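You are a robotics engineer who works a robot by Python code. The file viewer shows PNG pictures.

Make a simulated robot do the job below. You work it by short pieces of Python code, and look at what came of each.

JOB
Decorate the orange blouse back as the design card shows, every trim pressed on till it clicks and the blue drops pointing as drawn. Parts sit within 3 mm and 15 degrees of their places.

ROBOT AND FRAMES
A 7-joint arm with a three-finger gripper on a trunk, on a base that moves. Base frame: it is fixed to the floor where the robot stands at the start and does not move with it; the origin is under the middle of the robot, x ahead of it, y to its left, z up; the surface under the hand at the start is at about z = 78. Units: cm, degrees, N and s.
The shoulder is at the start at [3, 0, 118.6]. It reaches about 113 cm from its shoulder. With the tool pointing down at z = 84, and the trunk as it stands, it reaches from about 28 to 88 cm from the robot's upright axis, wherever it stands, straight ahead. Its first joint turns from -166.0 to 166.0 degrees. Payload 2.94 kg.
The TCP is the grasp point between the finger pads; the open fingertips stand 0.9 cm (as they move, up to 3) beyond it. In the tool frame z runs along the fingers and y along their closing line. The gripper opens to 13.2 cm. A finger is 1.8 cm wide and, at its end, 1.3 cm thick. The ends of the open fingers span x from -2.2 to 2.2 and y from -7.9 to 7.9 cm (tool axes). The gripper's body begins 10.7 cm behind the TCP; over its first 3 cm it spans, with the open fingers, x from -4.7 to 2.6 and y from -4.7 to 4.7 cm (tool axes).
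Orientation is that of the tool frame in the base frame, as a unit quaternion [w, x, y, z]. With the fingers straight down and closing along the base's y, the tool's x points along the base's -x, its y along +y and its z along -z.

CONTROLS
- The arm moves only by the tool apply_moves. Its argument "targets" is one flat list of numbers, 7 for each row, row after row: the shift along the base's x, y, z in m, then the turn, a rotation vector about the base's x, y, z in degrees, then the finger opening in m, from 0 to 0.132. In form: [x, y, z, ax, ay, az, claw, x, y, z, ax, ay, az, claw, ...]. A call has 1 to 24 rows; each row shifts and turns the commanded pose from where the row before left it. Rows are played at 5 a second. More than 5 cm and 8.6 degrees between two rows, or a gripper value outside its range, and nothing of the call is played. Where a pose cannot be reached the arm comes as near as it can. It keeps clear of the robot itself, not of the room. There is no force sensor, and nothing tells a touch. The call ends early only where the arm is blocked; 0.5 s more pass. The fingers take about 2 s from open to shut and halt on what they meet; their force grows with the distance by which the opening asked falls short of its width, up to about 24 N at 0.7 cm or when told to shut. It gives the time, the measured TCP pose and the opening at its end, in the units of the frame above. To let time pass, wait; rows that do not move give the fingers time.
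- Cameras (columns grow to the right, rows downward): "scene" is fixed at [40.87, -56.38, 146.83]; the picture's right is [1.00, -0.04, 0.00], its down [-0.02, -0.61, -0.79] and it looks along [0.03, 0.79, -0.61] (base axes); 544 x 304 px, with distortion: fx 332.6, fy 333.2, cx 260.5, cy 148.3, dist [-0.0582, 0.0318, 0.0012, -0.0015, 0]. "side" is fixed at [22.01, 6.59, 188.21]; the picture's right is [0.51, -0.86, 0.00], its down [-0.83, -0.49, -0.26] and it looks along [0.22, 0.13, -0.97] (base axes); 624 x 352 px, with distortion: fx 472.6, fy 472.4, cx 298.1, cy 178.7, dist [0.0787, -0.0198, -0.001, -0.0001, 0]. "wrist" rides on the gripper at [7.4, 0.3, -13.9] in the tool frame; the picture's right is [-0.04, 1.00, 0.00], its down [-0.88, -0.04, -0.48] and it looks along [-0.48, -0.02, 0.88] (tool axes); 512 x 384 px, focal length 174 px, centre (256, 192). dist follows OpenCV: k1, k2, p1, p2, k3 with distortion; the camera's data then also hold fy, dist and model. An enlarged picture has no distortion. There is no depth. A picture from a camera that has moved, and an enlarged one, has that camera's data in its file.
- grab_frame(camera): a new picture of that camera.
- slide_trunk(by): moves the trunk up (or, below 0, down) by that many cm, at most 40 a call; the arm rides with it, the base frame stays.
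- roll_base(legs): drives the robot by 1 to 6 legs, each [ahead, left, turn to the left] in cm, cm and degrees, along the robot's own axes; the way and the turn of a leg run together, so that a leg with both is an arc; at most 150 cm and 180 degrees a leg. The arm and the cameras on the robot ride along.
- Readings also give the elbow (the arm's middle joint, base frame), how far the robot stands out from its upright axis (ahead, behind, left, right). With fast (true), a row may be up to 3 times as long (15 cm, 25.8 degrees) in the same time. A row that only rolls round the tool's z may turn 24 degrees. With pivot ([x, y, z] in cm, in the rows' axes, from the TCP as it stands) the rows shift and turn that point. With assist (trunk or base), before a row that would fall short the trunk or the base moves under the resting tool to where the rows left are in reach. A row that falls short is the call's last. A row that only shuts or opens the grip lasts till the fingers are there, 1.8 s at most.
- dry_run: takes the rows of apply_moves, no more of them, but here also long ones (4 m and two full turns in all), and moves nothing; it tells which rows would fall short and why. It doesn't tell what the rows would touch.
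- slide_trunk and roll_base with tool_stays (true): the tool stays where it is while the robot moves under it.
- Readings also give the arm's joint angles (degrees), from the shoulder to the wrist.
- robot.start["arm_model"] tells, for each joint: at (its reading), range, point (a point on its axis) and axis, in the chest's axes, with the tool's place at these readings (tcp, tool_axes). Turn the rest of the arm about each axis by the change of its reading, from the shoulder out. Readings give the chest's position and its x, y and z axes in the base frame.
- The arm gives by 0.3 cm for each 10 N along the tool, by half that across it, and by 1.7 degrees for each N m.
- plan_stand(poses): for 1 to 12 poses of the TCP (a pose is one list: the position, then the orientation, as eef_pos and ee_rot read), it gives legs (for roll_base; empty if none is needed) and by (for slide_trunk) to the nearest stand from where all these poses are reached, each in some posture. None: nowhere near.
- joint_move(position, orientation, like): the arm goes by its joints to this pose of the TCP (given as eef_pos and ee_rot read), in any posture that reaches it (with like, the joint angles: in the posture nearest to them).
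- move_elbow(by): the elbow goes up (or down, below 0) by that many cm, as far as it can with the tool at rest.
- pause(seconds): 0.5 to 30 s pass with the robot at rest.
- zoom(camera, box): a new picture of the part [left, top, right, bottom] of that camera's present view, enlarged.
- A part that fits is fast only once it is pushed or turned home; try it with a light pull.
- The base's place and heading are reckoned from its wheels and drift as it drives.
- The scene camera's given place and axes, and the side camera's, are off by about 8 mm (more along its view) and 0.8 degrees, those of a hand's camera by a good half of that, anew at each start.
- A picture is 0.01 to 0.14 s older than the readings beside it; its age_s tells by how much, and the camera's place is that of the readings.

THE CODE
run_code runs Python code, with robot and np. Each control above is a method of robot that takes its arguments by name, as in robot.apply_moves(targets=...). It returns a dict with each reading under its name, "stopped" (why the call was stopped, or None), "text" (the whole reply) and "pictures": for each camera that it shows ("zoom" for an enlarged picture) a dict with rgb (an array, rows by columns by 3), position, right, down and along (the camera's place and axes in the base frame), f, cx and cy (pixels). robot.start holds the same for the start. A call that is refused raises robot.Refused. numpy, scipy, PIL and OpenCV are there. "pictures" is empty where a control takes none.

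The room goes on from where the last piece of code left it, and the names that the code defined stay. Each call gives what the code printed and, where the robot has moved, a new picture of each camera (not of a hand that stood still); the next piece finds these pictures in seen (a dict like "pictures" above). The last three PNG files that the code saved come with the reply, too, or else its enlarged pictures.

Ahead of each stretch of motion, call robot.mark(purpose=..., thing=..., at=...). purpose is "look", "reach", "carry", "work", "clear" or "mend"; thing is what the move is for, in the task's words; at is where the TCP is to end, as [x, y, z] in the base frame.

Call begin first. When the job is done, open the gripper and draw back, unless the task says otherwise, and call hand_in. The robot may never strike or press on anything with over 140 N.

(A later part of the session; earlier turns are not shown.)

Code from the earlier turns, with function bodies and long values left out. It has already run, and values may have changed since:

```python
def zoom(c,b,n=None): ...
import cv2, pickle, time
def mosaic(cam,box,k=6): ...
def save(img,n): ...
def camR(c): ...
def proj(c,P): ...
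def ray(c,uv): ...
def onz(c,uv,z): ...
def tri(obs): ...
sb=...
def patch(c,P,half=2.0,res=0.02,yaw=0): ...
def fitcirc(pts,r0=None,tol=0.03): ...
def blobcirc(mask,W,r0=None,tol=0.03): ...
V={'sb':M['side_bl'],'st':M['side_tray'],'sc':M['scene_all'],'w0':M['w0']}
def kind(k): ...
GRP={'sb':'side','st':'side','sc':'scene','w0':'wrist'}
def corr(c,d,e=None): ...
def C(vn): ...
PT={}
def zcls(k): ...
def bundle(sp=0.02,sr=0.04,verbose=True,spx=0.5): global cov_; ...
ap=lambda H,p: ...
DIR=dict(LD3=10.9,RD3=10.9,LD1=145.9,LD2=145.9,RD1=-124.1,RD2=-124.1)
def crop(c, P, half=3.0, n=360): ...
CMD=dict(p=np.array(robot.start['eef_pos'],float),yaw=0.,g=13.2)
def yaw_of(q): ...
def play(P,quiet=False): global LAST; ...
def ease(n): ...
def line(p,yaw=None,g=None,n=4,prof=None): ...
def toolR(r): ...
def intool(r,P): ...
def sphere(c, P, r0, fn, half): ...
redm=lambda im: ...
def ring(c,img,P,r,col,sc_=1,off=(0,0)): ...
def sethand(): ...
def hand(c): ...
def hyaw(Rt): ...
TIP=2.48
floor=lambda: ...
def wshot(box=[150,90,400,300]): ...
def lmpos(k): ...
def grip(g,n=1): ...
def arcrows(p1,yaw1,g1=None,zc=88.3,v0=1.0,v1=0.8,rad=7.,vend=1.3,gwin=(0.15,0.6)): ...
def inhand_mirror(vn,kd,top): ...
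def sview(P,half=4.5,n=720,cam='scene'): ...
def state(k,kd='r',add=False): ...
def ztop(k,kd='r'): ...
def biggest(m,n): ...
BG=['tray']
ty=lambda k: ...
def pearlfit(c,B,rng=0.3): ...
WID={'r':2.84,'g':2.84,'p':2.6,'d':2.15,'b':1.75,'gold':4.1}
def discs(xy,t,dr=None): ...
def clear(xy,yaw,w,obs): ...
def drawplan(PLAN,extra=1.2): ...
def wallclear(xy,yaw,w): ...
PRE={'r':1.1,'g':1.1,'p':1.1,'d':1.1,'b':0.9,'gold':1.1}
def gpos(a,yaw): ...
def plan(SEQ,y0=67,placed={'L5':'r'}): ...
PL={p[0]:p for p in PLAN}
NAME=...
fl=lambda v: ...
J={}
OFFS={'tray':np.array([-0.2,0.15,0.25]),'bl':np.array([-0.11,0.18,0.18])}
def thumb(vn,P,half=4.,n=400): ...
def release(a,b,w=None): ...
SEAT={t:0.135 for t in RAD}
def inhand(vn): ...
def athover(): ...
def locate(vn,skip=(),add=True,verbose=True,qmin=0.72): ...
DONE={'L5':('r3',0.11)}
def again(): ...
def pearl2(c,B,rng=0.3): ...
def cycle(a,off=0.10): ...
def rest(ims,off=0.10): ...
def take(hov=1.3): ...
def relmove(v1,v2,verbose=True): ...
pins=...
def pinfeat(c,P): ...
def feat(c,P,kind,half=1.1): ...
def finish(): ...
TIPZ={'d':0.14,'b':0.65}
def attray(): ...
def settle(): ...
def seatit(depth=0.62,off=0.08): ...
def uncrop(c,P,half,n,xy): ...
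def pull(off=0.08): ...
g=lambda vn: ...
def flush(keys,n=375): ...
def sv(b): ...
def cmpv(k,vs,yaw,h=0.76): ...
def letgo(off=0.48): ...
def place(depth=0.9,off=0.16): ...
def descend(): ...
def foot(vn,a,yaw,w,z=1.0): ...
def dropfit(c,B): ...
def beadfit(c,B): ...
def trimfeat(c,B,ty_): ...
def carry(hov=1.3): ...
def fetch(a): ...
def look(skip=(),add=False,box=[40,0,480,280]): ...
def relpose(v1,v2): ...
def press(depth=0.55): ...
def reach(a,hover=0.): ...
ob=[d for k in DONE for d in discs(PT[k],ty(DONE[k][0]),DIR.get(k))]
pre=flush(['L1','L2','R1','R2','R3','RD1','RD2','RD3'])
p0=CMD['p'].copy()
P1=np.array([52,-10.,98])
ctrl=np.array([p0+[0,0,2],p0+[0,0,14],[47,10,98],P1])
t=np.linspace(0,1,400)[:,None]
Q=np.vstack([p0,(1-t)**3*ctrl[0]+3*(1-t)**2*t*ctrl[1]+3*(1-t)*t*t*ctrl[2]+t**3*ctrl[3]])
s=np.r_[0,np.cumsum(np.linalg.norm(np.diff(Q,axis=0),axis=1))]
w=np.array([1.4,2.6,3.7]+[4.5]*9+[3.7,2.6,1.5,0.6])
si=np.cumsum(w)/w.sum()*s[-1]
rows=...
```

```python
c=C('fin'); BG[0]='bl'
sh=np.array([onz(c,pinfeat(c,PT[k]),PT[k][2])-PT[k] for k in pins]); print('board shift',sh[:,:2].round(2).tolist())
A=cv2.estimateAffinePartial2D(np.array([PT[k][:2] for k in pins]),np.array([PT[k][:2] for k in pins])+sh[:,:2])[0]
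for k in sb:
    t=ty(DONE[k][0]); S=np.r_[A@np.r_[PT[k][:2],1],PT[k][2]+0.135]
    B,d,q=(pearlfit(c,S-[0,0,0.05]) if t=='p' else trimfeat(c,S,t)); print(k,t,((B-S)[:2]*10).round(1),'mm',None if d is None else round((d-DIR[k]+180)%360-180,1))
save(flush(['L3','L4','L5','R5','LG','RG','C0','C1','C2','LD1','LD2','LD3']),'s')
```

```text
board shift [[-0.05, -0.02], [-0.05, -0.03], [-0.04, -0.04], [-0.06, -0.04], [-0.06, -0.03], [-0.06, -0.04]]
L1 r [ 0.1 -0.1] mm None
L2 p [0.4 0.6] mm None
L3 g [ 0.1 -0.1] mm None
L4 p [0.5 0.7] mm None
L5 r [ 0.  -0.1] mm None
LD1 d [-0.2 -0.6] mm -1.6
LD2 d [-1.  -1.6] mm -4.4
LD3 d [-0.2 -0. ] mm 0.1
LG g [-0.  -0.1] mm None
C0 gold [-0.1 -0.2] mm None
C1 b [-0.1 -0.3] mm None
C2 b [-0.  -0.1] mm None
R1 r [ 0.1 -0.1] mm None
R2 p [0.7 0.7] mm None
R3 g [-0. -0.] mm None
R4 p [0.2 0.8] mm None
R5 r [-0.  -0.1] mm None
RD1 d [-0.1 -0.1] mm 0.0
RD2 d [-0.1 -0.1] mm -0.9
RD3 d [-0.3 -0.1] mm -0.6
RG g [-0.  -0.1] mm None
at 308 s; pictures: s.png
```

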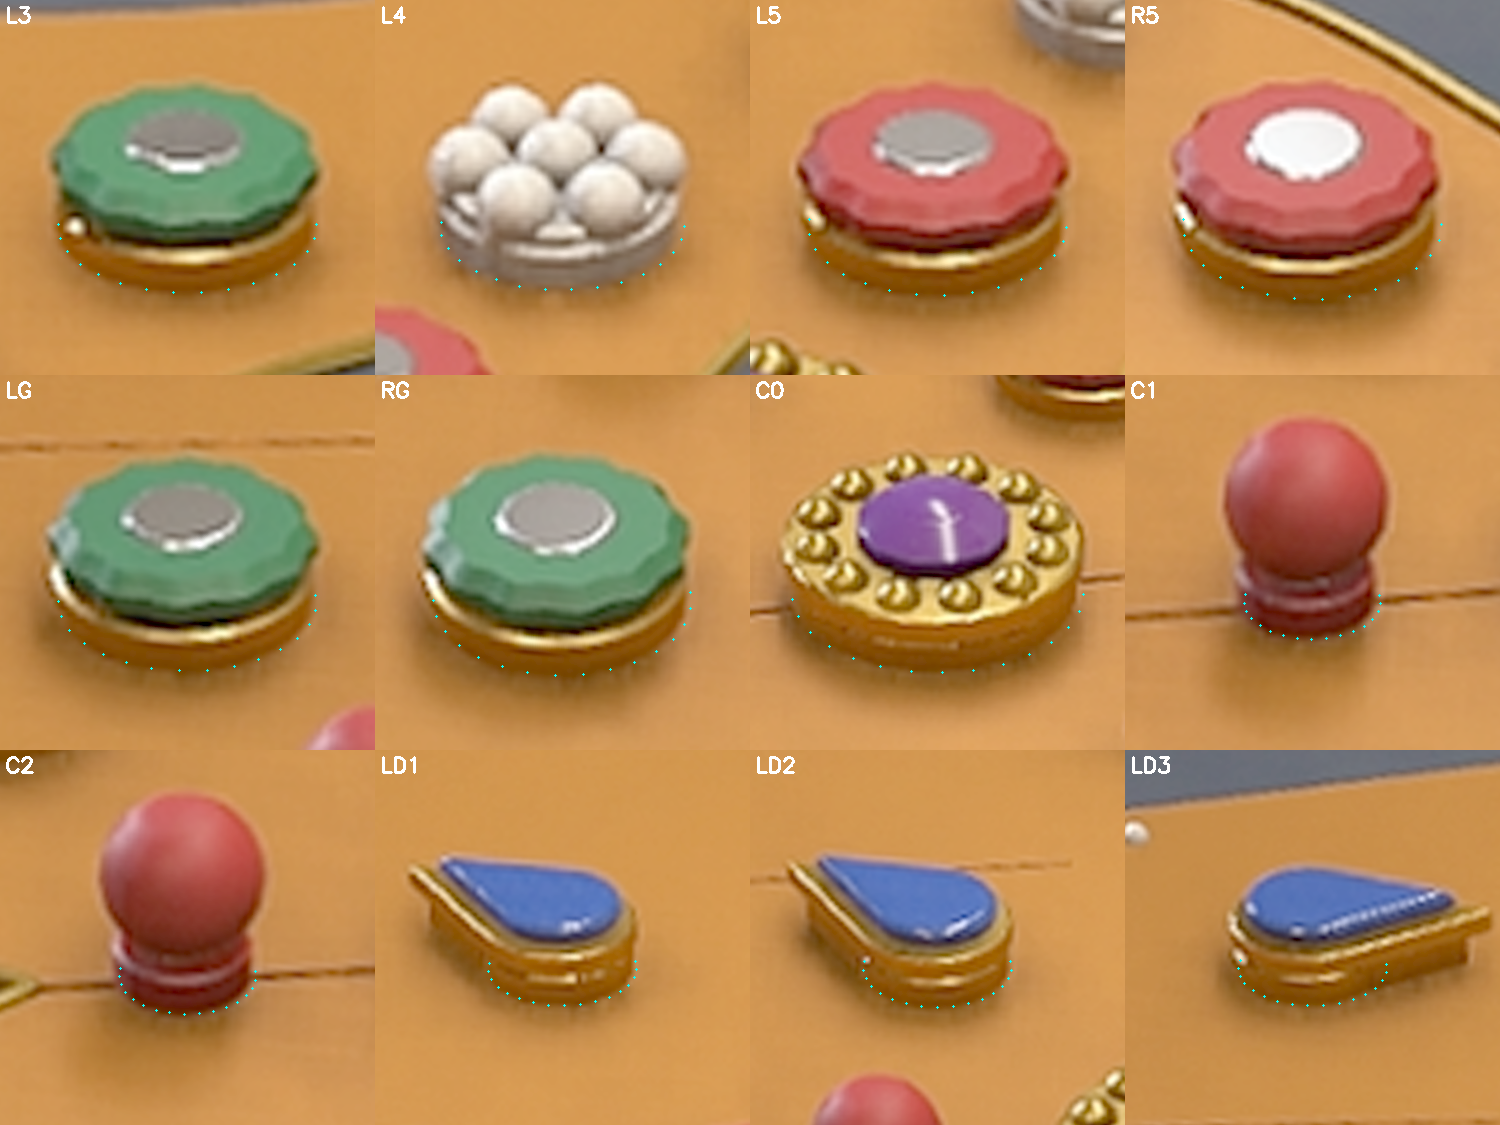

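```python
ims=[]
for k in['LD1','LD2','RD1','RD2','L2','L4','R2','R4']:
    t=ty(DONE[k][0]); S=np.r_[A@np.r_[PT[k][:2],1],PT[k][2]+(0.76 if t=='d' else 0.95)]
    im,W=patch(c,S,3,0.016,yaw=DIR.get(k,0)); n=len(im)//2
    if t=='d':
        cv2.circle(im,(n,n),int(round(1.08/0.016)),(0,255,255),1); cv2.circle(im,(n,n-int(2.5/0.016)),2,(255,0,0),-1)
    else: cv2.circle(im,(n,n),int(round(0.435/0.016)),(0,255,255),1); cv2.circle(im,(n,n),int(round(1.31/0.016)),(0,255,255),1)
    cv2.putText(im,k,(5,22),0,0.7,(255,255,255),2); ims.append(im)
save(np.vstack([np.hstack(ims[:4]),np.hstack(ims[4:])]),'s')
```

```text
at 308 s; pictures: s.png
```

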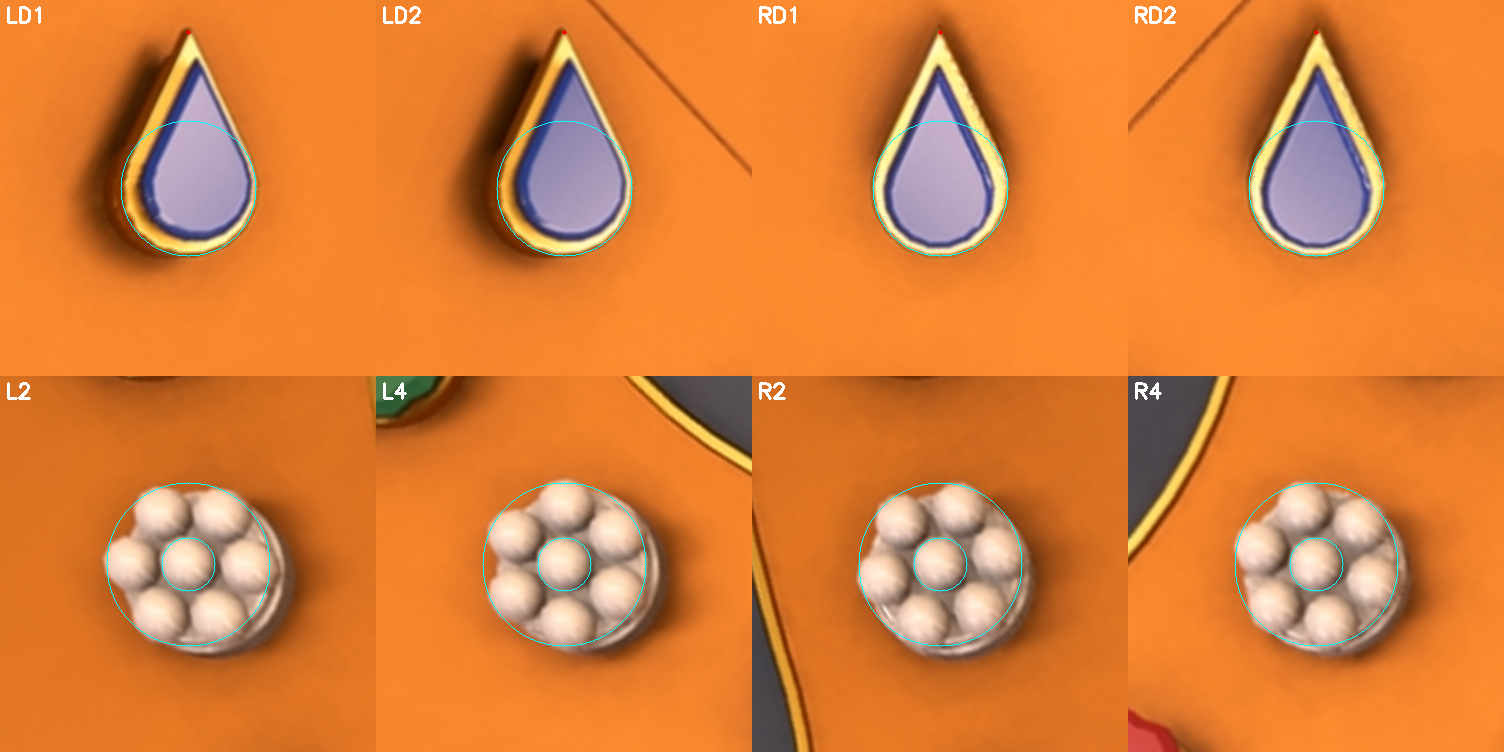

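Request:
hand_in()

```text
Handed in.
```

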